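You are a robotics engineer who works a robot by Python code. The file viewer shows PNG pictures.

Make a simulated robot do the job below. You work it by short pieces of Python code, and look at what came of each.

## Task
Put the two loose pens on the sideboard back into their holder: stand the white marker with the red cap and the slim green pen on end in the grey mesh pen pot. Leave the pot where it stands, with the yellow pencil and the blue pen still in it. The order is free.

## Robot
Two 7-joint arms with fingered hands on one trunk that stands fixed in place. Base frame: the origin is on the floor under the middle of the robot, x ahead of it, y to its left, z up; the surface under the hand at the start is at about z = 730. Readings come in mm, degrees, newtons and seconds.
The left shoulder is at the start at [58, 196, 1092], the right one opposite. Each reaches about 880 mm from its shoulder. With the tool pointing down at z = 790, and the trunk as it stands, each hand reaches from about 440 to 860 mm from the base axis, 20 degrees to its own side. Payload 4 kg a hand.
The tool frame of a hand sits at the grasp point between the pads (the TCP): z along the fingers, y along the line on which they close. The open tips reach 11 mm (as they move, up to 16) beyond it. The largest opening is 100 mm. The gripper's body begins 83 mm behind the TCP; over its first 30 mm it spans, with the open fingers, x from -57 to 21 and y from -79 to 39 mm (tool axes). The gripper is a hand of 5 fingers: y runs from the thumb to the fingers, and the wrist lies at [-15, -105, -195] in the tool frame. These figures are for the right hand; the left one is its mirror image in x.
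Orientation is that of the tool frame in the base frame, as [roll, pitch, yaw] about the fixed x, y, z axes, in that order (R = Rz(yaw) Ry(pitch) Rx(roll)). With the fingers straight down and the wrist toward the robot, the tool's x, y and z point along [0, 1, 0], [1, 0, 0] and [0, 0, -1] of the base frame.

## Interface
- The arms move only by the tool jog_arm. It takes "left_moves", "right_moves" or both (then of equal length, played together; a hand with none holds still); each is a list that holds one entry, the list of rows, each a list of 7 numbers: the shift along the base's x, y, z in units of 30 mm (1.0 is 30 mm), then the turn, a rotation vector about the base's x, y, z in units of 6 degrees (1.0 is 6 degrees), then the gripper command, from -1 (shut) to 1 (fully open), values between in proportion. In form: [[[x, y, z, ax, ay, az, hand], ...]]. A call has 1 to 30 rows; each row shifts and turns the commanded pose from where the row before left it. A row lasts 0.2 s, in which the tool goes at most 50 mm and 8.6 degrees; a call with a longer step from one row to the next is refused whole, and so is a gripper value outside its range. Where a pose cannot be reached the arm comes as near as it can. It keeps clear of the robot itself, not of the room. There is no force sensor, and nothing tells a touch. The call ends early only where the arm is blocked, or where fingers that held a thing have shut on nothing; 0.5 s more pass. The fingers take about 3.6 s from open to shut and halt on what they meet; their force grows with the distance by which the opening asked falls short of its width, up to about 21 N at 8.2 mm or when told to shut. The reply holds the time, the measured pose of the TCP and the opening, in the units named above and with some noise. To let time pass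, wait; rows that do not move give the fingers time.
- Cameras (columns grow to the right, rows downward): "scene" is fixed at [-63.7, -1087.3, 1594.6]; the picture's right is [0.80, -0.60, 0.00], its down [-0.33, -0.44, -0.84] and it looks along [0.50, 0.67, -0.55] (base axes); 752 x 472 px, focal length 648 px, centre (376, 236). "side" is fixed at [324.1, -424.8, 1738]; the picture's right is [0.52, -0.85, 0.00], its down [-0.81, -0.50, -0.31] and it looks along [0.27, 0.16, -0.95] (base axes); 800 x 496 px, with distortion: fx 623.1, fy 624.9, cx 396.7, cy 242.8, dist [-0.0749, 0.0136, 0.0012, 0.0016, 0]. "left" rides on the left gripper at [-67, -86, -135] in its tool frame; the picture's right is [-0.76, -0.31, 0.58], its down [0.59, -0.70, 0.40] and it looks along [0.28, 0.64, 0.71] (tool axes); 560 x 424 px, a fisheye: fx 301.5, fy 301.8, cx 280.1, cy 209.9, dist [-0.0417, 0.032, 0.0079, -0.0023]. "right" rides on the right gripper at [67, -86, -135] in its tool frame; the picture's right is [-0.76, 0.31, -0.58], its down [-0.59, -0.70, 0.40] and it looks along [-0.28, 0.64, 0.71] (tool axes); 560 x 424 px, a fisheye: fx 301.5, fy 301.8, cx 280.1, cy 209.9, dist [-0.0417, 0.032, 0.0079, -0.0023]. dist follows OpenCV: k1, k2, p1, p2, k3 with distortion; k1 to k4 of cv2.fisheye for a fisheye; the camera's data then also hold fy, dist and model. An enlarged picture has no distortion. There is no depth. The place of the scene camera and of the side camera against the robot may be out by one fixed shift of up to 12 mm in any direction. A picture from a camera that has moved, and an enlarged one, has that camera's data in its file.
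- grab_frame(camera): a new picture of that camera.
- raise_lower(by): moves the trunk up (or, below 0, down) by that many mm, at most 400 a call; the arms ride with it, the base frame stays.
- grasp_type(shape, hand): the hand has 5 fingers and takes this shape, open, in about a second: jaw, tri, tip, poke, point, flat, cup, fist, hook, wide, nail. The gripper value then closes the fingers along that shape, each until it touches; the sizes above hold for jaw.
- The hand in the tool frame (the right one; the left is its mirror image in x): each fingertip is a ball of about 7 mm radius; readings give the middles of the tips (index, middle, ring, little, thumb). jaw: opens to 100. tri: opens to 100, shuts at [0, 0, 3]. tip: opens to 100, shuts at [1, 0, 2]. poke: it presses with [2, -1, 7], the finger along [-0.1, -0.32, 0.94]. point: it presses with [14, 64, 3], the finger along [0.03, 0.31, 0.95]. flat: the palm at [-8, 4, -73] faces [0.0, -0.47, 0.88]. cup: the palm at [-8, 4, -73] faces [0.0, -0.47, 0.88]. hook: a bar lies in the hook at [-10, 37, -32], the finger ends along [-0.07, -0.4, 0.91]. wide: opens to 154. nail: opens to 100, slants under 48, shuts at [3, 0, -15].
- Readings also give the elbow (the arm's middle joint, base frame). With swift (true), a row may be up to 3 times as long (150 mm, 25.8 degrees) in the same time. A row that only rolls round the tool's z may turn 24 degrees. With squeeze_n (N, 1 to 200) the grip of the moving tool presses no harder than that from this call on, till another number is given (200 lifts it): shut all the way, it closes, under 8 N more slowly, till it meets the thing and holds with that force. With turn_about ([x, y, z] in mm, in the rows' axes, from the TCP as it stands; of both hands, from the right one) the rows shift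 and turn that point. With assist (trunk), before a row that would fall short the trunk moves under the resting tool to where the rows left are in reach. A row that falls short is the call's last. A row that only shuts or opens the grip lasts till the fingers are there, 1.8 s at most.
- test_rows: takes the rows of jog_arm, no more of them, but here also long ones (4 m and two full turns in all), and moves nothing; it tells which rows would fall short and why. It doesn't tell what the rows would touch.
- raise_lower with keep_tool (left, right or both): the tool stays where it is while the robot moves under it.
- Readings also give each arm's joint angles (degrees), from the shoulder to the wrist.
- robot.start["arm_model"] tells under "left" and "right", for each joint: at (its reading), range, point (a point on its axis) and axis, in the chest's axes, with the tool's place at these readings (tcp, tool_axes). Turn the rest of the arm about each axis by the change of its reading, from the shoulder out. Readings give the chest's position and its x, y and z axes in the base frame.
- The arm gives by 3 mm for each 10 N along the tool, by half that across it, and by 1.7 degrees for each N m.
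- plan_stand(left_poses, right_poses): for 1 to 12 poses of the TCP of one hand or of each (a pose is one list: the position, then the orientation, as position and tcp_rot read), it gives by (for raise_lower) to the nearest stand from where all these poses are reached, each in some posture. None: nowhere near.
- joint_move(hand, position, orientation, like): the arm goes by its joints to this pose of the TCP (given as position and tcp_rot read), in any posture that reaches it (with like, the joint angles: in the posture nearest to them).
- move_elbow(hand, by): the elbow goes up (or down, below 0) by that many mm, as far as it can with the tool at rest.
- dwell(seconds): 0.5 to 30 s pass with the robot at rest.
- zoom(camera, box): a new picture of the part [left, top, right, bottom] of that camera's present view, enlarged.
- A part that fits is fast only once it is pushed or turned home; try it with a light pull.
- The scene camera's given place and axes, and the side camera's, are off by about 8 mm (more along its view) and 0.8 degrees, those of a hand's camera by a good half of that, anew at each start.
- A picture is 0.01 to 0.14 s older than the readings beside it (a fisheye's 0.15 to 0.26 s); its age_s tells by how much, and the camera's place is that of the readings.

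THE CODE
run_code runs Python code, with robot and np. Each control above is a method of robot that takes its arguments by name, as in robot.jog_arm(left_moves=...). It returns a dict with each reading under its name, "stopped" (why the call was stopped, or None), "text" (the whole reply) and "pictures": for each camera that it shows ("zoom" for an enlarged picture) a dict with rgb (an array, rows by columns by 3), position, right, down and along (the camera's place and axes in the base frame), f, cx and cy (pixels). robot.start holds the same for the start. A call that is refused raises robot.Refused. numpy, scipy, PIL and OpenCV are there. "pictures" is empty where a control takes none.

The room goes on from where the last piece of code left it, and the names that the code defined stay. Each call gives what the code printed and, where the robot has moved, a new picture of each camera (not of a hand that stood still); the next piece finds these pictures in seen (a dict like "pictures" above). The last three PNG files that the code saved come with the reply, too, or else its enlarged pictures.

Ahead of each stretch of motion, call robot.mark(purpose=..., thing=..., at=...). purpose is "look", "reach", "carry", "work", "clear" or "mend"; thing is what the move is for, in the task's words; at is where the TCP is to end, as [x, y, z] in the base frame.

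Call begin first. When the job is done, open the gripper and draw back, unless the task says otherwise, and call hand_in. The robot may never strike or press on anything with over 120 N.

Request:
begin()

```text
The code runs in /workdir/runs/start0.
clock: 0.0
left_position: [529.8, -72.6, 1209.7]
left_tcp_rot: [-180.0, 0.0, 90.0]
left_opening: 99.7
left_shape: jaw
left_fingertips: [[-5.8, 55.0, -0.1], [10.8, 56.9, 4.1], [27.5, 57.9, -0.5], [43.3, 53.4, -21.3], [0.3, -57.9, 2.9]]
left_joint angles: [116.0, 4.3, -57.9, 80.5, 64.5, -115.2, 65.1]
left_elbow: [377.4, 195.5, 1216.0]
right_position: [348.9, -444.4, 1023.0]
right_tcp_rot: [180.0, 0.0, 90.1]
right_opening: 99.7
right_shape: jaw
right_fingertips: [[5.8, 55.3, -0.3], [-11.5, 56.8, 4.7], [-27.3, 57.1, 0.3], [-42.7, 52.4, -21.7], [-0.1, -58.3, 2.6]]
right_joint angles: [-13.1, 67.4, 64.4, 128.0, 83.4, -101.1, 17.4]
right_elbow: [32.2, -521.5, 987.5]
trunk travel left (down, up): [-291.0, 455.0]
chest position: [39.4, -0.2, 1093.5]
chest axes: [[0.9916, -0.0003, -0.129], [0.0003, 1.0, 0.0002], [0.129, -0.0002, 0.9916]]
at 0 s; pictures: scene, right, left, side
```

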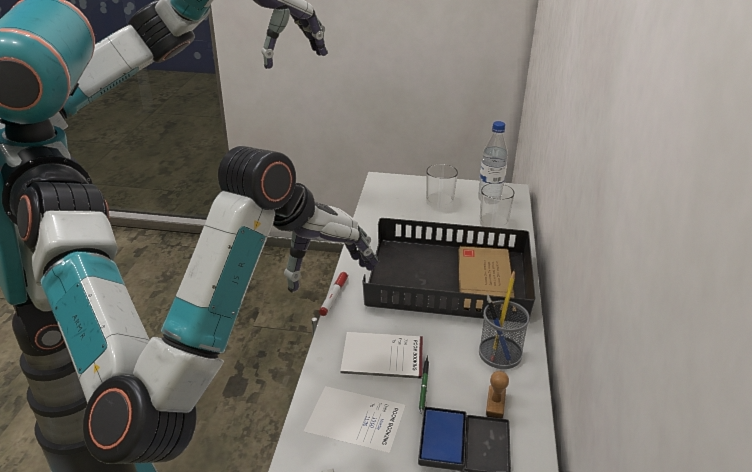

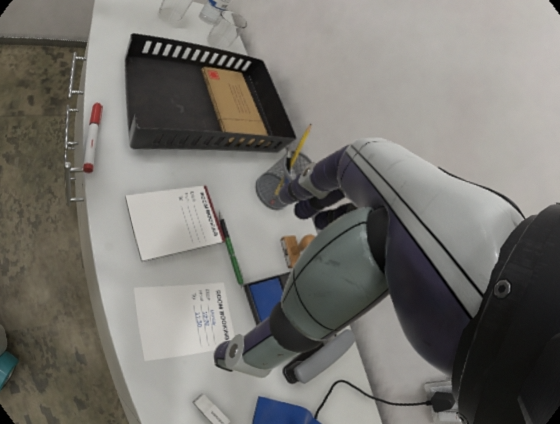

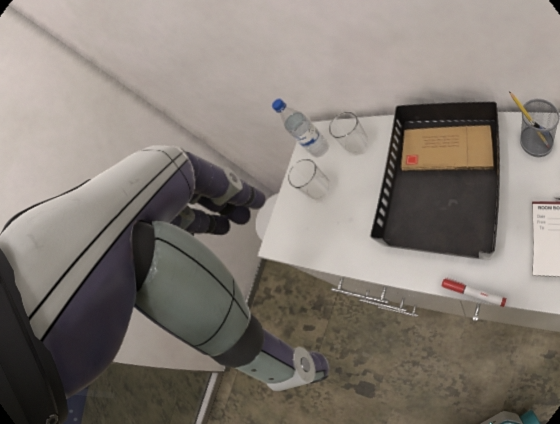

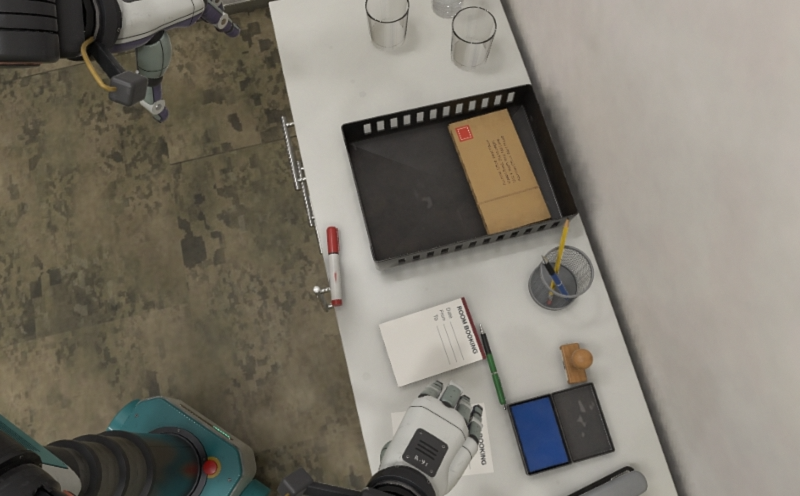

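```python
import numpy as np, json
from PIL import Image
st=robot.start
for k,v in st.items():
    if k not in('pictures','text'): print(k, v)
for k,p in st['pictures'].items():
    print(k,{a:(b if a!='rgb' else b.shape) for a,b in p.items()})
def Z(cam,box,name):
    r=robot.zoom(camera=cam,box=box)
    p=r['pictures']['zoom']
    Image.fromarray(p['rgb']).save(name)
    print(name,{a:(b if a!='rgb' else b.shape) for a,b in p.items()})
    return p
z1=Z('side',[280,205,400,325],'a1.png')
z2=Z('side',[440,305,560,425],'a2.png')
z3=Z('side',[500,205,620,325],'a3.png')
```

```text
stopped None
clock 0.0
left_position [529.8, -72.6, 1209.7]
left_tcp_rot [-180.0, 0.0, 90.0]
left_opening 99.7
left_shape jaw
left_fingertips [[-5.8, 55.0, -0.1], [10.8, 56.9, 4.1], [27.5, 57.9, -0.5], [43.3, 53.4, -21.3], [0.3, -57.9, 2.9]]
left_joint angles [116.0, 4.3, -57.9, 80.5, 64.5, -115.2, 65.1]
left_elbow [377.4, 195.5, 1216.0]
right_position [348.9, -444.4, 1023.0]
right_tcp_rot [180.0, 0.0, 90.1]
right_opening 99.7
right_shape jaw
right_fingertips [[5.8, 55.3, -0.3], [-11.5, 56.8, 4.7], [-27.3, 57.1, 0.3], [-42.7, 52.4, -21.7], [-0.1, -58.3, 2.6]]
right_joint angles [-13.1, 67.4, 64.4, 128.0, 83.4, -101.1, 17.4]
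right_elbow [32.2, -521.5, 987.5]
trunk travel left (down, up) [-291.0, 455.0]
chest position [39.4, -0.2, 1093.5]
chest axes [[0.9916, -0.0003, -0.129], [0.0003, 1.0, 0.0002], [0.129, -0.0002, 0.9916]]
arm_model {'left': {'at': [116.05, 4.34, -57.94, 80.53, 64.54, -115.17, 65.13], 'range': [[-66.0, 170.0], [-23.0, 147.0], [-147.0, 147.0], [2.0, 144.0], [-164.0, 164.0], [-115.0, 115.0], [-172.0, 172.0]], 'point': [[19.5, 125.4, 0.2], [19.5, 196.4, 0.2], [111.8, 204.2, 45.3], [321.6, 196.6, 166.0], [346.7, 119.9, 234.4], [341.2, -57.0, 357.2], [379.7, -57.0, 318.0]], 'axis': [[0.0, -1.0, 0.0002], [-0.4394, 0.0002, 0.8983], [-0.8957, -0.0757, -0.4382], [0.4085, -0.5294, -0.7436], [0.0258, 0.821, -0.5703], [-0.6482, -0.4206, -0.6348], [-0.6998, 0.0003, 0.7143]], 'slides': [False, False, False, False, False, False, False], 'tcp': [470.6, -72.0, 177.5], 'tool_axes': [[0.0002, 1.0, -0.0001], [0.9916, -0.0002, 0.129], [0.129, -0.0002, -0.9916]]}, 'right': {'at': [-13.12, 67.38, 64.39, 128.01, 83.45, -101.09, 17.42], 'range': [[-66.0, 170.0], [-23.0, 147.0], [-147.0, 147.0], [2.0, 144.0], [-164.0, 164.0], [-115.0, 115.0], [-172.0, 172.0]], 'point': [[19.5, -125.0, 0.3], [19.5, -196.0, 0.3], [10.6, -291.1, -38.3], [8.2, -523.4, -106.5], [71.6, -522.1, -21.8], [186.7, -458.5, 148.8], [225.2, -458.5, 109.5]], 'axis': [[0.0, -1.0, 0.0002], [-0.974, 0.0001, 0.2266], [-0.0872, -0.9232, -0.3744], [-0.7878, -0.1661, 0.5931], [0.5341, 0.2953, 0.7922], [0.2148, -0.9537, 0.2106], [0.6997, -0.0001, -0.7144]], 'slides': [False, False, False, False, False, False, False], 'tcp': [316.1, -443.5, -31.0], 'tool_axes': [[-0.001, 1.0, -0.0012], [0.9917, 0.0011, 0.1289], [0.1289, -0.001, -0.9917]]}}
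scene {'position': array([  -63.7, -1087.3,  1594.6]), 'right': array([ 0.8016, -0.5979,  0.    ]), 'down': array([-0.3273, -0.4388, -0.8368]), 'along': array([ 0.5003,  0.6708, -0.5474]), 'f': 648.4, 'cx': 376.0, 'cy': 236.0, 'age_s': 0.096, 'rgb': (472, 752, 3)}
right {'position': array([ 261.5, -377.1, 1156.8]), 'right': array([ 0.3068, -0.7557,  0.5786]), 'down': array([-0.7023, -0.5901, -0.3982]), 'along': array([ 0.6424, -0.2842, -0.7118]), 'f': 301.5, 'cx': 280.1, 'cy': 209.9, 'fy': 301.8, 'dist': array([-0.0417,  0.032 ,  0.0079, -0.0023]), 'model': 'fisheye', 'age_s': 0.16, 'rgb': (424, 560, 3)}
left {'position': array([ 443.1, -138.7, 1344.2]), 'right': array([-0.307 , -0.7574, -0.5763]), 'down': array([-0.7035,  0.5885, -0.3986]), 'along': array([ 0.641 ,  0.2831, -0.7135]), 'f': 301.5, 'cx': 280.1, 'cy': 209.9, 'fy': 301.8, 'dist': array([-0.0417,  0.032 ,  0.0079, -0.0023]), 'model': 'fisheye', 'age_s': 0.2, 'rgb': (424, 560, 3)}
side {'position': array([ 324.1, -424.8, 1738. ]), 'right': array([ 0.5212, -0.8534,  0.    ]), 'down': array([-0.8106, -0.4951, -0.3126]), 'along': array([ 0.2668,  0.1629, -0.9499]), 'f': 623.1, 'cx': 396.7, 'cy': 242.8, 'fy': 624.9, 'dist': array([-0.0749,  0.0136,  0.0012,  0.0016,  0.    ]), 'model': 'radial', 'age_s': 0.069, 'rgb': (496, 800, 3)}
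a1.png {'position': array([ 324.1, -424.8, 1738. ]), 'right': array([ 0.5212, -0.8534,  0.    ]), 'down': array([-0.8106, -0.4951, -0.3126]), 'along': array([ 0.2668,  0.1629, -0.9499]), 'f': 2589.9, 'cx': 636.6, 'cy': 157.3, 'age_s': 0.069, 'rgb': (499, 800, 3)}
a2.png {'position': array([ 324.1, -424.8, 1738. ]), 'right': array([ 0.5212, -0.8534,  0.    ]), 'down': array([-0.8106, -0.4951, -0.3126]), 'along': array([ 0.2668,  0.1629, -0.9499]), 'f': 2564.5, 'cx': -28.3, 'cy': -255.6, 'age_s': 0.069, 'rgb': (499, 800, 3)}
a3.png {'position': array([ 324.1, -424.8, 1738. ]), 'right': array([ 0.5212, -0.8534,  0.    ]), 'down': array([-0.8106, -0.4951, -0.3126]), 'along': array([ 0.2668,  0.1629, -0.9499]), 'f': 2577.1, 'cx': -279.8, 'cy': 157.5, 'age_s': 0.069, 'rgb': (499, 800, 3)}
at 0 s; pictures: a1.png, a2.png, a3.png
```

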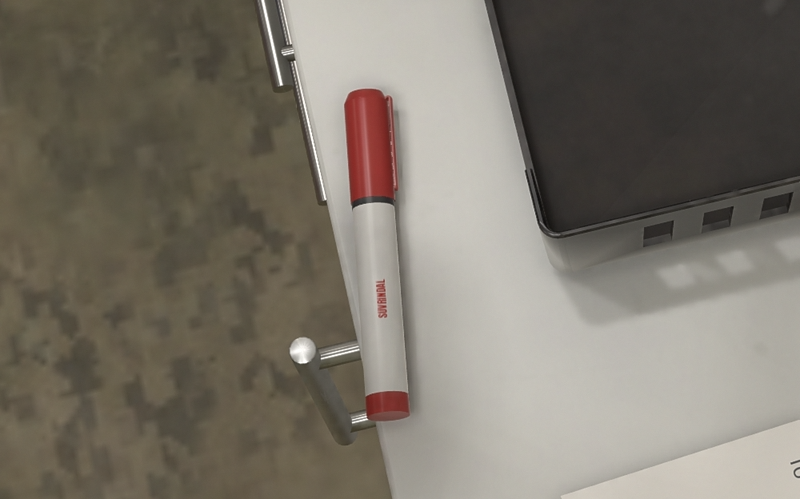

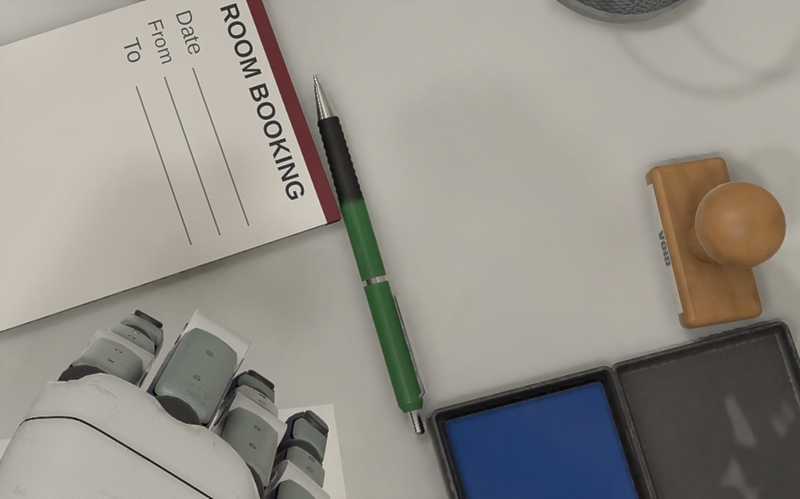

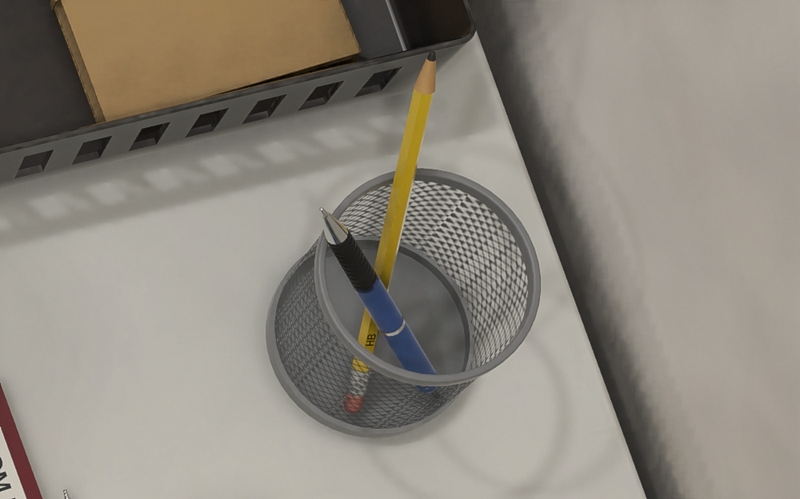

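```python
s1=Z('scene',[280,255,390,335],'b1.png')
s2=Z('scene',[365,340,485,420],'b2.png')
s3=Z('scene',[430,260,590,380],'b3.png')
```

```text
b1.png {'position': array([  -63.7, -1087.3,  1594.6]), 'right': array([ 0.8016, -0.5979,  0.    ]), 'down': array([-0.3273, -0.4388, -0.8368]), 'along': array([ 0.5003,  0.6708, -0.5474]), 'f': 3825.6, 'cx': 617.9, 'cy': -112.1, 'age_s': 0.096, 'rgb': (472, 752, 3)}
b2.png {'position': array([  -63.7, -1087.3,  1594.6]), 'right': array([ 0.8016, -0.5979,  0.    ]), 'down': array([-0.3273, -0.4388, -0.8368]), 'along': array([ 0.5003,  0.6708, -0.5474]), 'f': 3825.6, 'cx': 86.9, 'cy': -613.6, 'age_s': 0.096, 'rgb': (472, 752, 3)}
b3.png {'position': array([  -63.7, -1087.3,  1594.6]), 'right': array([ 0.8016, -0.5979,  0.    ]), 'down': array([-0.3273, -0.4388, -0.8368]), 'along': array([ 0.5003,  0.6708, -0.5474]), 'f': 2550.4, 'cx': -151.1, 'cy': -94.4, 'age_s': 0.096, 'rgb': (472, 752, 3)}
at 0 s; pictures: b1.png, b2.png, b3.png
```

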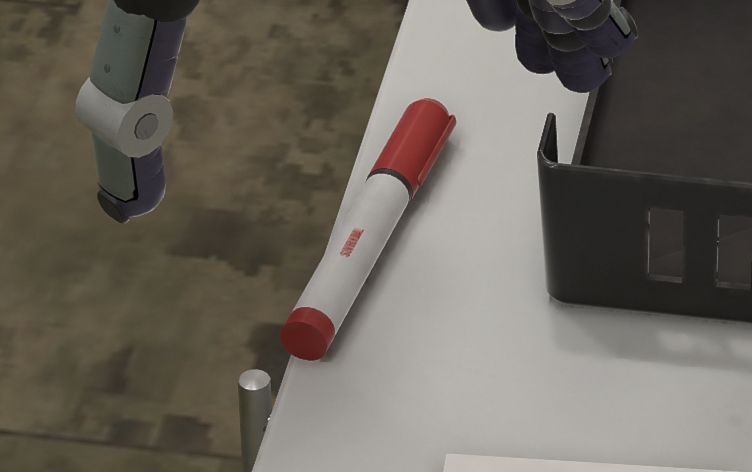

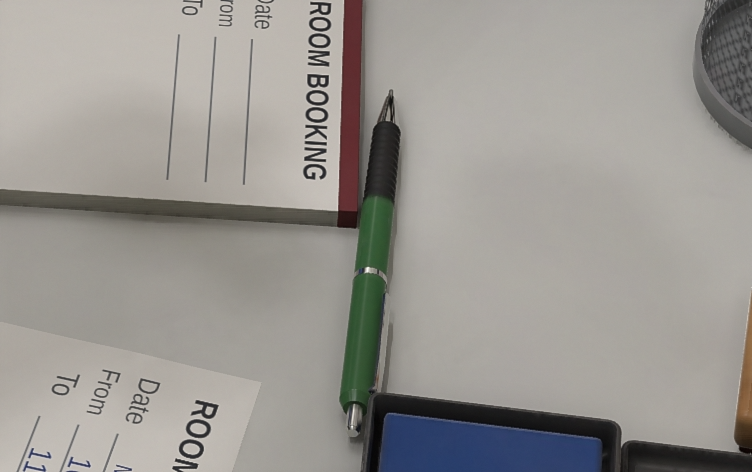

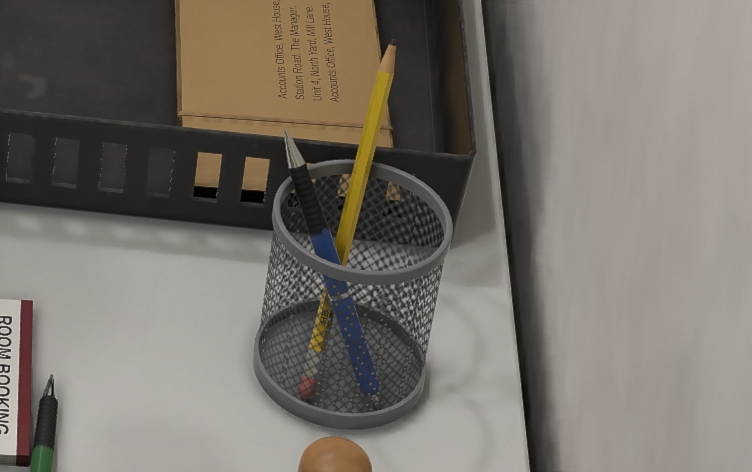

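```python
r1=Z('right',[50,90,150,190],'c1.png')
r2=Z('right',[180,200,280,300],'c2.png')
l1=Z('left',[425,250,525,330],'c3.png')
```

```text
c1.png {'position': array([ 261.5, -377.1, 1156.8]), 'right': array([ 0.3068, -0.7557,  0.5786]), 'down': array([-0.7023, -0.5901, -0.3982]), 'along': array([ 0.6424, -0.2842, -0.7118]), 'f': 956.1, 'cx': 1004.1, 'cy': 575.2, 'age_s': 0.16, 'rgb': (560, 560, 3)}
c2.png {'position': array([ 261.5, -377.1, 1156.8]), 'right': array([ 0.3068, -0.7557,  0.5786]), 'down': array([-0.7023, -0.5901, -0.3982]), 'along': array([ 0.6424, -0.2842, -0.7118]), 'f': 1562.9, 'cx': 560.5, 'cy': 54.6, 'age_s': 0.16, 'rgb': (560, 560, 3)}
c3.png {'position': array([ 443.1, -138.7, 1344.2]), 'right': array([-0.307 , -0.7574, -0.5763]), 'down': array([-0.7035,  0.5885, -0.3986]), 'along': array([ 0.641 ,  0.2831, -0.7135]), 'f': 886.4, 'cx': -469.9, 'cy': -37.4, 'age_s': 0.2, 'rgb': (560, 560, 3)}
at 0 s; pictures: c1.png, c2.png, c3.png
```

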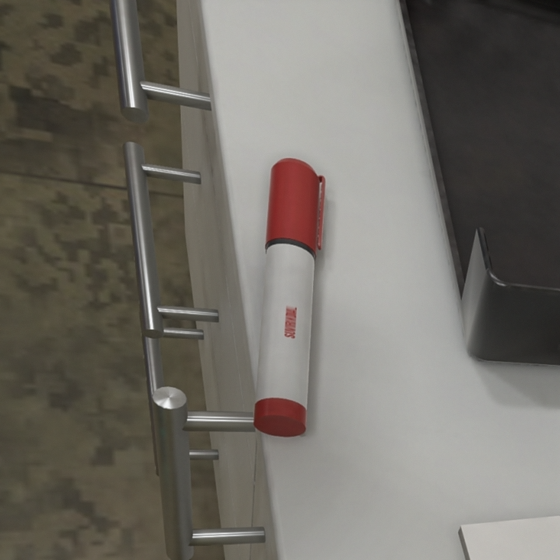

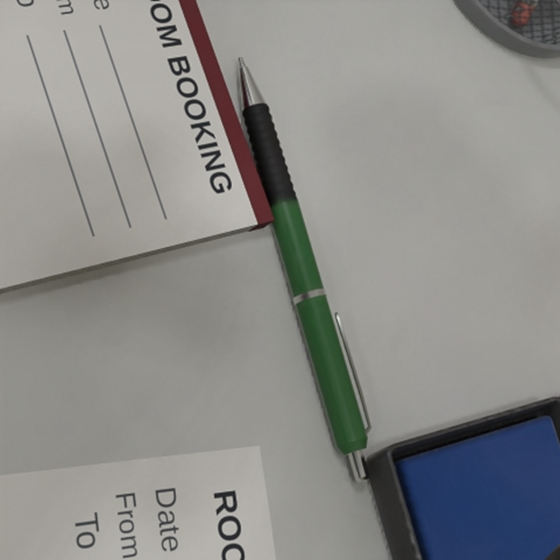

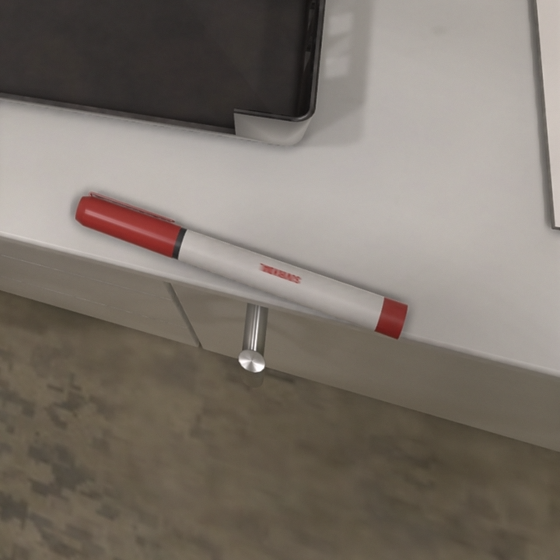

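```python
import cv2
np.set_printoptions(precision=2,suppress=True)
def ray(p,u,v):
    if 'dist' in p and p.get('dist') is not None:
        K=np.array([[p['f'],0,p['cx']],[0,p.get('fy',p['f']),p['cy']],[0,0,1.]])
        pt=np.array([[[u,v]]],float)
        if p['model']=='fisheye': x,y=cv2.fisheye.undistortPoints(pt,K,np.array(p['dist']))[0,0]
        else: x,y=cv2.undistortPoints(pt,K,np.array(p['dist']))[0,0]
    else:
        x=(u-p['cx'])/p['f'];y=(v-p['cy'])/p['f']
    d=x*np.array(p['right'])+y*np.array(p['down'])+np.array(p['along'])
    return np.array(p['position'],float),d/np.linalg.norm(d)
def tri(obs):
    A=np.zeros((3,3));b=np.zeros(3);rs=[ray(*o) for o in obs]
    for o,d in rs:
        M=np.eye(3)-np.outer(d,d);A+=M;b+=M@o
    X=np.linalg.solve(A,b)
    return X,[round(float(np.linalg.norm(np.cross(X-o,d))),1) for o,d in rs]
def onz(p,u,v,z):
    o,d=ray(p,u,v);return o+d*(z-o[2])/d[2]
pts={
'm_back':[(z1,388,413),(s1,304,341),(r1,280,424),(l1,402,321)],
'm_text':[(z1,382,298),(s1,352,243),(r1,291,321),(l1,280,273)],
'g_tip':[(z2,315,75),(s2,391.5,90),(r2,240.5,58),(z3,65,491),(s3,52,375)],
'g_band':[(z2,375,281),(s2,371,273),(r2,310,296)],
'g_end':[(z2,420,432),(s2,354,434),(r2,361,479)],
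'pad_c':[(z2,340,218),(s2,357,212),(r2,272,220)],
'pencil_tip':[(z3,433,53),(s3,393,39)],
'blue_tip':[(z3,321,208),(s3,285,129)],
'eraser':[(z3,353,404),(s3,307,390)],
'paper_c':[(z2,332,404),(s2,262,381),(r2,260,446)],
'handle':[(z1,303,350),(s1,254,379),(r1,170,398),(l1,252,361)],
}
for k,o in pts.items(): print(k,*tri(o))
r3=Z('right',[240,115,340,215],'c4.png')
l2=Z('left',[480,80,560,160],'c5.png')
z4=Z('side',[300,180,700,440],'c6.png')
```

```text
m_back [ 457.91 -228.79  754.55] [3.3, 11.4, 7.1, 7.6]
m_text [ 494.16 -203.23  762.45] [3.0, 11.2, 7.8, 7.5]
g_tip [ 548.16 -437.89  750.86] [7.4, 6.4, 4.9, 7.0, 6.4]
g_band [ 490.68 -494.86  752.78] [7.6, 5.9, 2.9]
g_end [ 451.49 -535.61  748.03] [7.8, 7.0, 1.4]
pad_c [ 504.43 -472.81  752.29] [7.6, 6.3, 2.9]
pencil_tip [ 719.8  -469.93  892.13] [5.1, 5.1]
blue_tip [ 659.9  -463.74  863.  ] [5.5, 5.5]
eraser [ 637.94 -516.05  751.27] [6.3, 6.3]
paper_c [ 443.67 -503.42  746.66] [7.4, 6.9, 1.5]
handle [ 471.13 -170.9   690.31] [3.0, 12.2, 8.0, 7.9]
c4.png {'position': array([ 261.5, -377.1, 1156.8]), 'right': array([ 0.31, -0.76,  0.58]), 'down': array([-0.7 , -0.59, -0.4 ]), 'along': array([ 0.64, -0.28, -0.71]), 'f': 1607.0, 'cx': 223.1, 'cy': 532.5, 'age_s': 0.16, 'rgb': (560, 560, 3)}
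c5.png {'position': array([ 443.1, -138.7, 1344.2]), 'right': array([-0.31, -0.76, -0.58]), 'down': array([-0.7 ,  0.59, -0.4 ]), 'along': array([ 0.64,  0.28, -0.71]), 'f': 809.7, 'cx': -650.6, 'cy': 641.3, 'age_s': 0.2, 'rgb': (560, 560, 3)}
c6.png {'position': array([ 324.1, -424.8, 1738. ]), 'right': array([ 0.52, -0.85,  0.  ]), 'down': array([-0.81, -0.5 , -0.31]), 'along': array([ 0.27,  0.16, -0.95]), 'f': 1175.1, 'cx': 199.9, 'cy': 120.4, 'age_s': 0.069, 'rgb': (499, 800, 3)}
at 0 s; pictures: c4.png, c5.png, c6.png
```

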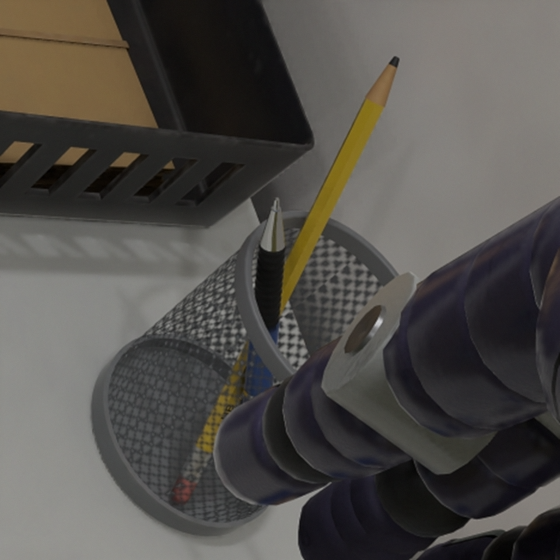

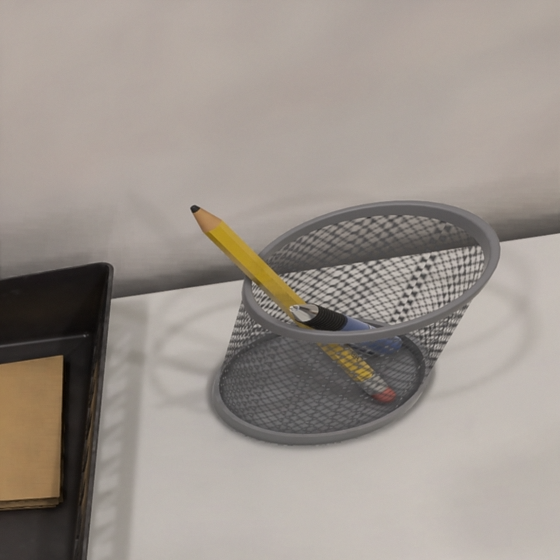

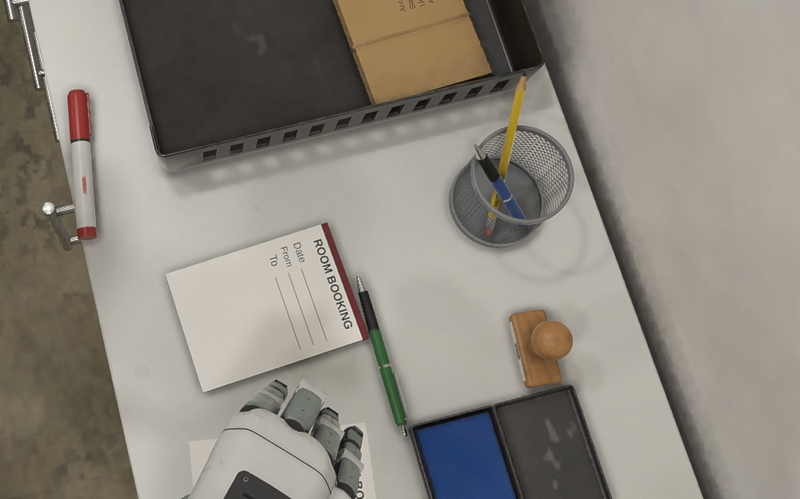

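```python
from scipy.spatial.transform import Rotation as Rot
from PIL import ImageDraw
def Rm(rpy): return Rot.from_euler('xyz',rpy,degrees=True).as_matrix()
def proj(p,X):
    X=np.atleast_2d(np.array(X,float))-np.array(p['position'])
    c=X@np.array([p['right'],p['down'],p['along']]).T
    if p.get('dist') is not None:
        K=np.array([[p['f'],0,p['cx']],[0,p.get('fy',p['f']),p['cy']],[0,0,1.]])
        if p['model']=='fisheye':
            r=np.hypot(c[:,0],c[:,1]);th=np.arctan2(r,c[:,2]);k=p['dist']
            td=th*(1+k[0]*th**2+k[1]*th**4+k[2]*th**6+k[3]*th**8)
            return np.c_[K[0,0]*td*c[:,0]/r+K[0,2],K[1,1]*td*c[:,1]/r+K[1,2]]
        return cv2.projectPoints(c,np.zeros(3),np.zeros(3),K,np.array(p['dist']))[0][:,0]
    return np.c_[p['f']*c[:,0]/c[:,2]+p['cx'],p['f']*c[:,1]/c[:,2]+p['cy']]
def tips(s,h): return np.array(s[h+'_position'])+np.array(s[h+'_fingertips'])@Rm(s[h+'_tcp_rot']).T
def draw(p,X,name,rad=None,col='red'):
    im=Image.fromarray(p['rgb']);d=ImageDraw.Draw(im)
    X=np.atleast_2d(X)
    for x,(u,v) in zip(X,proj(p,X)):
        r=2 if rad is None else rad*p['f']/((x-p['position'])@p['along'])
        d.ellipse([u-r,v-r,u+r,v+r],outline=col);d.point([u,v],fill=col)
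    im.save(name)
h1=Z('scene',[275,215,395,300],'d1.png');draw(h1,tips(st,'right'),'d1.png',7)
h2=Z('scene',[240,0,360,80],'d2.png');draw(h2,tips(st,'left'),'d2.png',7)
h3=Z('side',[100,0,280,135],'d3.png');draw(h3,tips(st,'left'),'d3.png',7)
print(proj(h1,tips(st,'right')),proj(h2,tips(st,'left')),proj(h3,tips(st,'left')))
```

```text
d1.png {'position': array([  -63.7, -1087.3,  1594.6]), 'right': array([ 0.8, -0.6,  0. ]), 'down': array([-0.33, -0.44, -0.84]), 'along': array([ 0.5 ,  0.67, -0.55]), 'f': 3600.6, 'cx': 603.7, 'cy': 116.6, 'age_s': 0.096, 'rgb': (472, 752, 3)}
d2.png {'position': array([  -63.7, -1087.3,  1594.6]), 'right': array([ 0.8, -0.6,  0. ]), 'down': array([-0.33, -0.44, -0.84]), 'along': array([ 0.5 ,  0.67, -0.55]), 'f': 3825.6, 'cx': 824.4, 'cy': 1392.4, 'age_s': 0.096, 'rgb': (472, 752, 3)}
d3.png {'position': array([ 324.1, -424.8, 1738. ]), 'right': array([ 0.52, -0.85,  0.  ]), 'down': array([-0.81, -0.5 , -0.31]), 'along': array([ 0.27,  0.16, -0.95]), 'f': 2192.4, 'cx': 1145.7, 'cy': 879.8, 'age_s': 0.069, 'rgb': (499, 800, 3)}
[[556.57 264.11]
 [598.94 307.01]
 [635.26 321.33]
 [657.11 287.83]
 [212.45 438.58]] [[561.17 341.31]
 [538.05 339.94]
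 [511.74 312.14]
 [470.45 238.5 ]
 [239.47 416.57]] [[587.78 119.42]
 [548.61  98.88]
 [499.79  60.78]
 [424.08  -1.75]
 [329.93 412.2 ]]
at 0 s; pictures: d1.png, d2.png, d3.png
```

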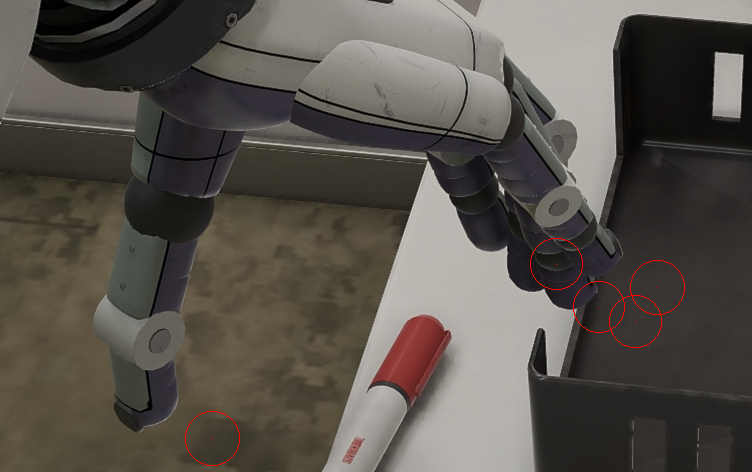

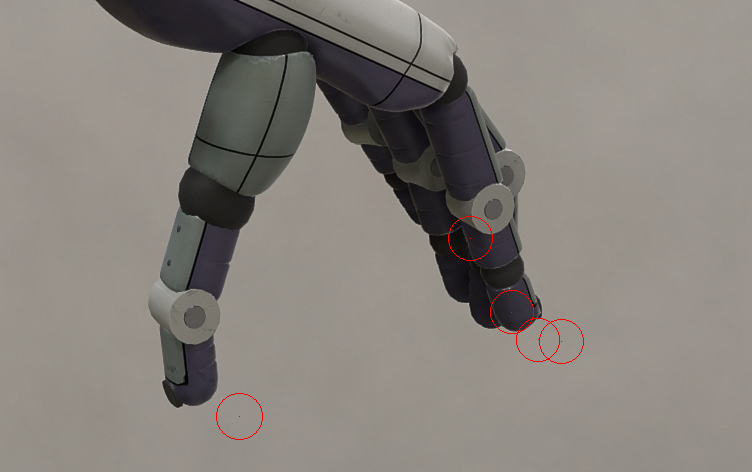

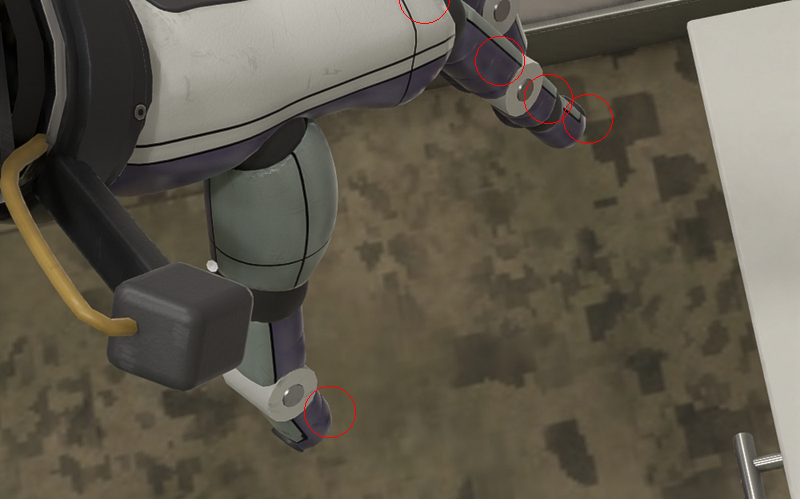

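```python
h4=Z('right',[255,160,365,250],'e1.png');draw(h4,tips(st,'right'),'e1.png',7)
h5=Z('right',[190,310,280,400],'e2.png');draw(h5,tips(st,'right'),'e2.png',7)
h6=Z('left',[185,160,295,250],'e3.png');draw(h6,tips(st,'left'),'e3.png',7)
print(proj(h4,tips(st,'right')),proj(h5,tips(st,'right')),proj(h6,tips(st,'left')))
```

```text
e1.png {'position': array([ 261.5, -377.1, 1156.8]), 'right': array([ 0.31, -0.76,  0.58]), 'down': array([-0.7 , -0.59, -0.4 ]), 'along': array([ 0.64, -0.28, -0.71]), 'f': 1483.4, 'cx': 125.0, 'cy': 305.0, 'age_s': 0.16, 'rgb': (560, 560, 3)}
e2.png {'position': array([ 261.5, -377.1, 1156.8]), 'right': array([ 0.31, -0.76,  0.58]), 'down': array([-0.7 , -0.59, -0.4 ]), 'along': array([ 0.64, -0.28, -0.71]), 'f': 1320.8, 'cx': 521.1, 'cy': -457.0, 'age_s': 0.16, 'rgb': (560, 560, 3)}
e3.png {'position': array([ 443.1, -138.7, 1344.2]), 'right': array([-0.31, -0.76, -0.58]), 'down': array([-0.7 ,  0.59, -0.4 ]), 'along': array([ 0.64,  0.28, -0.71]), 'f': 1469.4, 'cx': 486.3, 'cy': 305.4, 'age_s': 0.2, 'rgb': (560, 560, 3)}
[[ 219.01  226.4 ]
 [ 288.79  307.13]
 [ 388.16  357.72]
 [ 576.26  388.16]
 [ -83.63 1115.13]] [[ 604.8  -526.99]
 [ 666.94 -455.11]
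 [ 755.41 -410.06]
 [ 922.9  -382.96]
 [ 335.34  264.33]] [[ 401.81  228.77]
 [ 331.19  301.8 ]
 [ 225.93  351.71]
 [  44.24  385.18]
 [ 704.07 1104.57]]
at 0 s; pictures: e1.png, e2.png, e3.png
```

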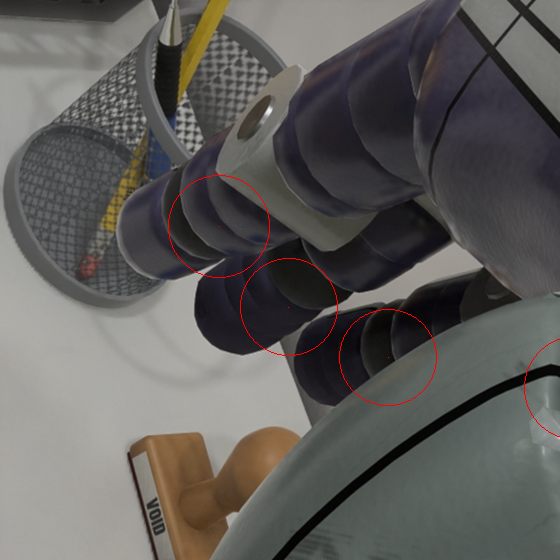

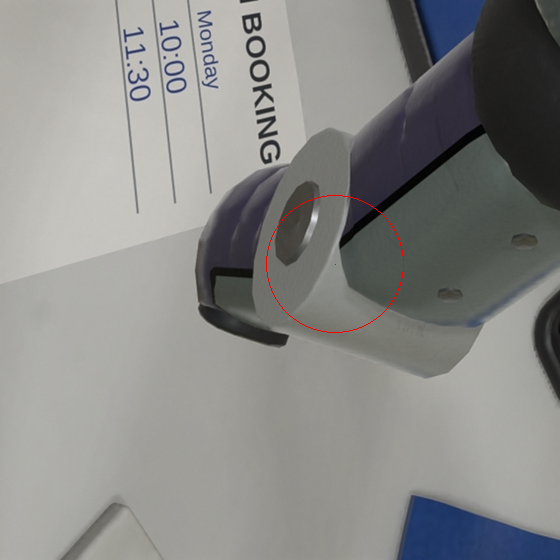

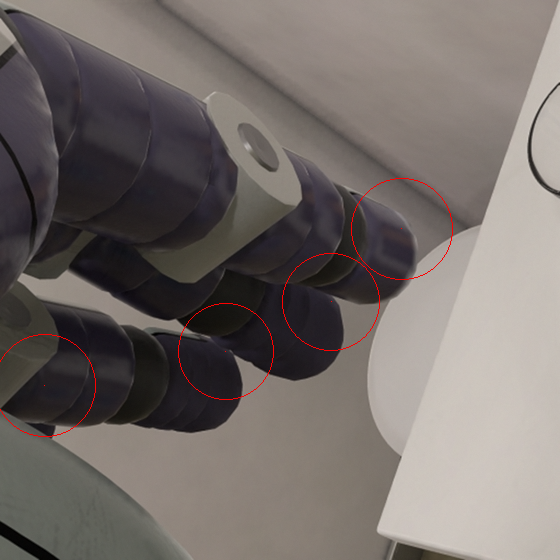

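```python
h7=Z('side',[370,360,510,490],'f1.png');draw(h7,tips(st,'right'),'f1.png',7)
h8=Z('scene',[290,320,440,460],'f2.png')
h9=Z('right',[110,175,250,370],'f3.png')
print(proj(h7,tips(st,'right')))
```

```text
f1.png {'position': array([ 324.1, -424.8, 1738. ]), 'right': array([ 0.52, -0.85,  0.  ]), 'down': array([-0.81, -0.5 , -0.31]), 'along': array([ 0.27,  0.16, -0.95]), 'f': 2350.2, 'cx': 235.0, 'cy': -441.9, 'age_s': 0.069, 'rgb': (499, 800, 3)}
f2.png {'position': array([  -63.7, -1087.3,  1594.6]), 'right': array([ 0.8, -0.6,  0. ]), 'down': array([-0.33, -0.44, -0.84]), 'along': array([ 0.5 ,  0.67, -0.55]), 'f': 2186.1, 'cx': 413.1, 'cy': -283.2, 'age_s': 0.096, 'rgb': (472, 752, 3)}
f3.png {'position': array([ 261.5, -377.1, 1156.8]), 'right': array([ 0.31, -0.76,  0.58]), 'down': array([-0.7 , -0.59, -0.4 ]), 'along': array([ 0.64, -0.28, -0.71]), 'f': 687.2, 'cx': 563.8, 'cy': 90.7, 'age_s': 0.16, 'rgb': (560, 560, 3)}
[[414.92 114.58]
 [466.53 142.54]
 [515.01 169.1 ]
 [562.96 207.56]
 [233.03 475.31]]
at 0 s; pictures: f1.png, f2.png, f3.png
```

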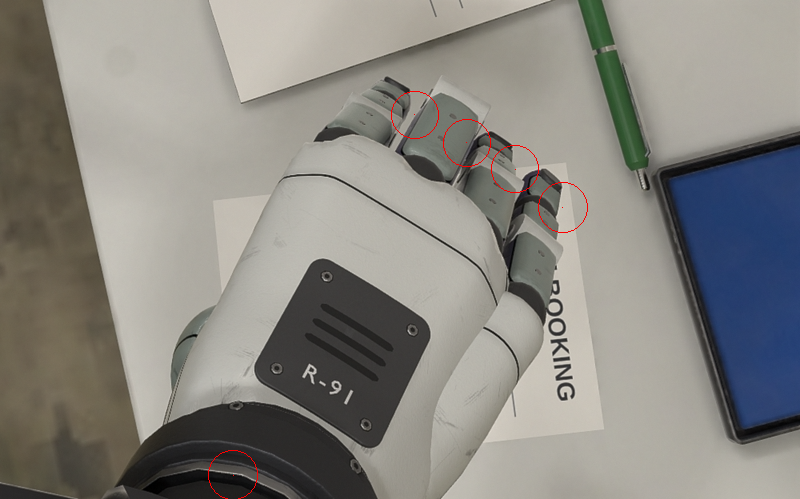

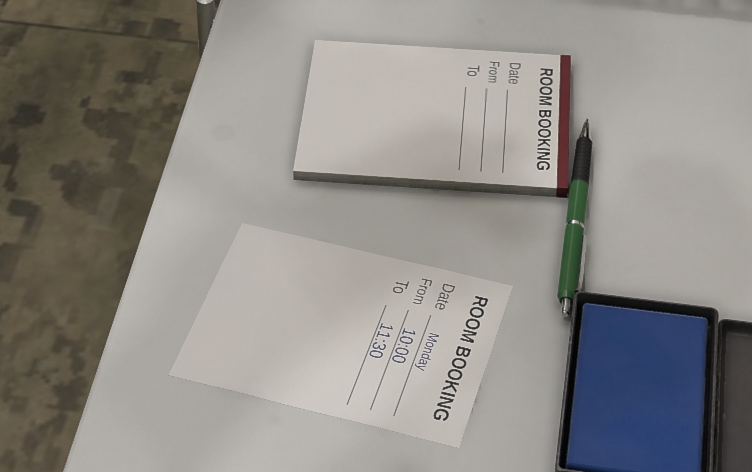

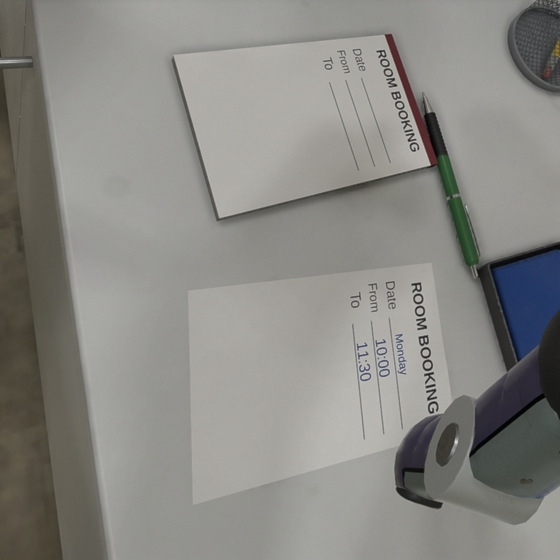

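```python
k1=Z('side',[250,0,600,280],'g1.png')
k2=Z('scene',[350,160,550,320],'g2.png')
k3=Z('left',[245,90,520,290],'g3.png')
```

```text
g1.png {'position': array([ 324.1, -424.8, 1738. ]), 'right': array([ 0.52, -0.85,  0.  ]), 'down': array([-0.81, -0.5 , -0.31]), 'along': array([ 0.27,  0.16, -0.95]), 'f': 1094.2, 'cx': 349.4, 'cy': 433.7, 'age_s': 0.069, 'rgb': (499, 800, 3)}
g2.png {'position': array([  -63.7, -1087.3,  1594.6]), 'right': array([ 0.8, -0.6,  0. ]), 'down': array([-0.33, -0.44, -0.84]), 'along': array([ 0.5 ,  0.67, -0.55]), 'f': 1912.8, 'cx': 157.7, 'cy': 224.2, 'age_s': 0.096, 'rgb': (472, 752, 3)}
g3.png {'position': array([ 443.1, -138.7, 1344.2]), 'right': array([-0.31, -0.76, -0.58]), 'down': array([-0.7 ,  0.59, -0.4 ]), 'along': array([ 0.64,  0.28, -0.71]), 'f': 449.1, 'cx': 55.6, 'cy': 325.1, 'age_s': 0.2, 'rgb': (560, 560, 3)}
at 0 s; pictures: g1.png, g2.png, g3.png
```

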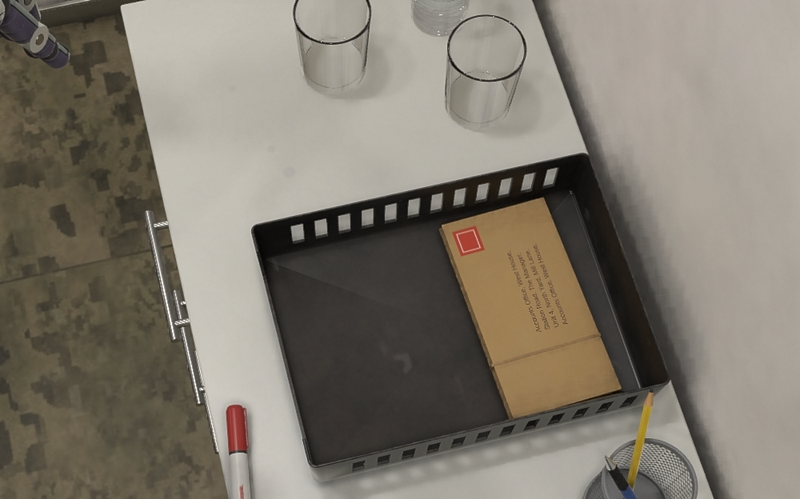

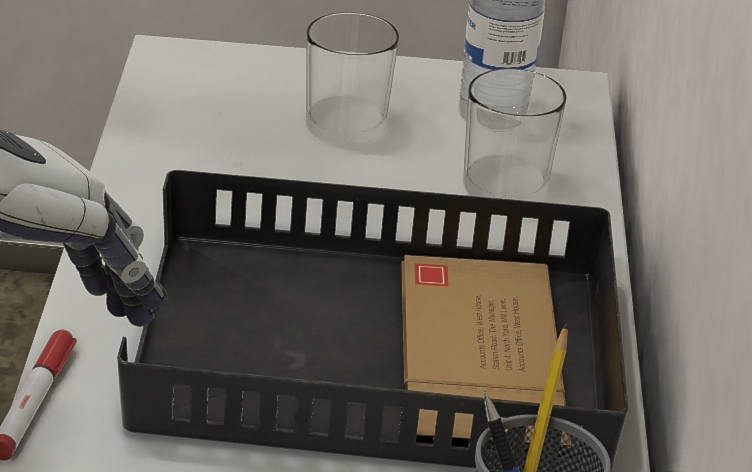

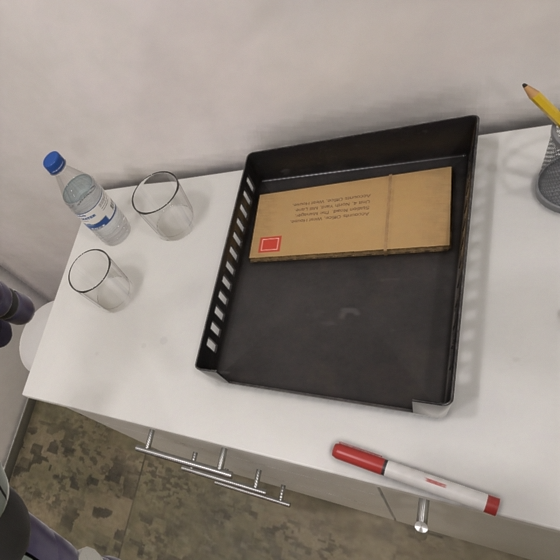

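```python
k4=Z('right',[180,40,310,160],'i1.png')
k5=Z('left',[270,325,350,405],'i2.png');draw(k5,tips(st,'left'),'i2.png',7);print(proj(k5,tips(st,'left')))
k6=Z('left',[385,90,510,190],'i3.png')
```

```text
i1.png {'position': array([ 261.5, -377.1, 1156.8]), 'right': array([ 0.31, -0.76,  0.58]), 'down': array([-0.7 , -0.59, -0.4 ]), 'along': array([ 0.64, -0.28, -0.71]), 'f': 1101.5, 'cx': 435.3, 'cy': 741.2, 'age_s': 0.16, 'rgb': (560, 560, 3)}
i2.png {'position': array([ 443.1, -138.7, 1344.2]), 'right': array([-0.31, -0.76, -0.58]), 'down': array([-0.7 ,  0.59, -0.4 ]), 'along': array([ 0.64,  0.28, -0.71]), 'f': 1467.7, 'cx': 102.4, 'cy': -592.4, 'age_s': 0.2, 'rgb': (560, 560, 3)}
[[  18.01 -668.94]
 [ -52.53 -595.99]
 [-157.67 -546.14]
 [-339.15 -512.71]
 [ 319.91  205.85]]
i3.png {'position': array([ 443.1, -138.7, 1344.2]), 'right': array([-0.31, -0.76, -0.58]), 'down': array([-0.7 ,  0.59, -0.4 ]), 'along': array([ 0.64,  0.28, -0.71]), 'f': 818.7, 'cx': -299.1, 'cy': 531.8, 'age_s': 0.2, 'rgb': (560, 560, 3)}
at 0 s; pictures: i1.png, i2.png, i3.png
```

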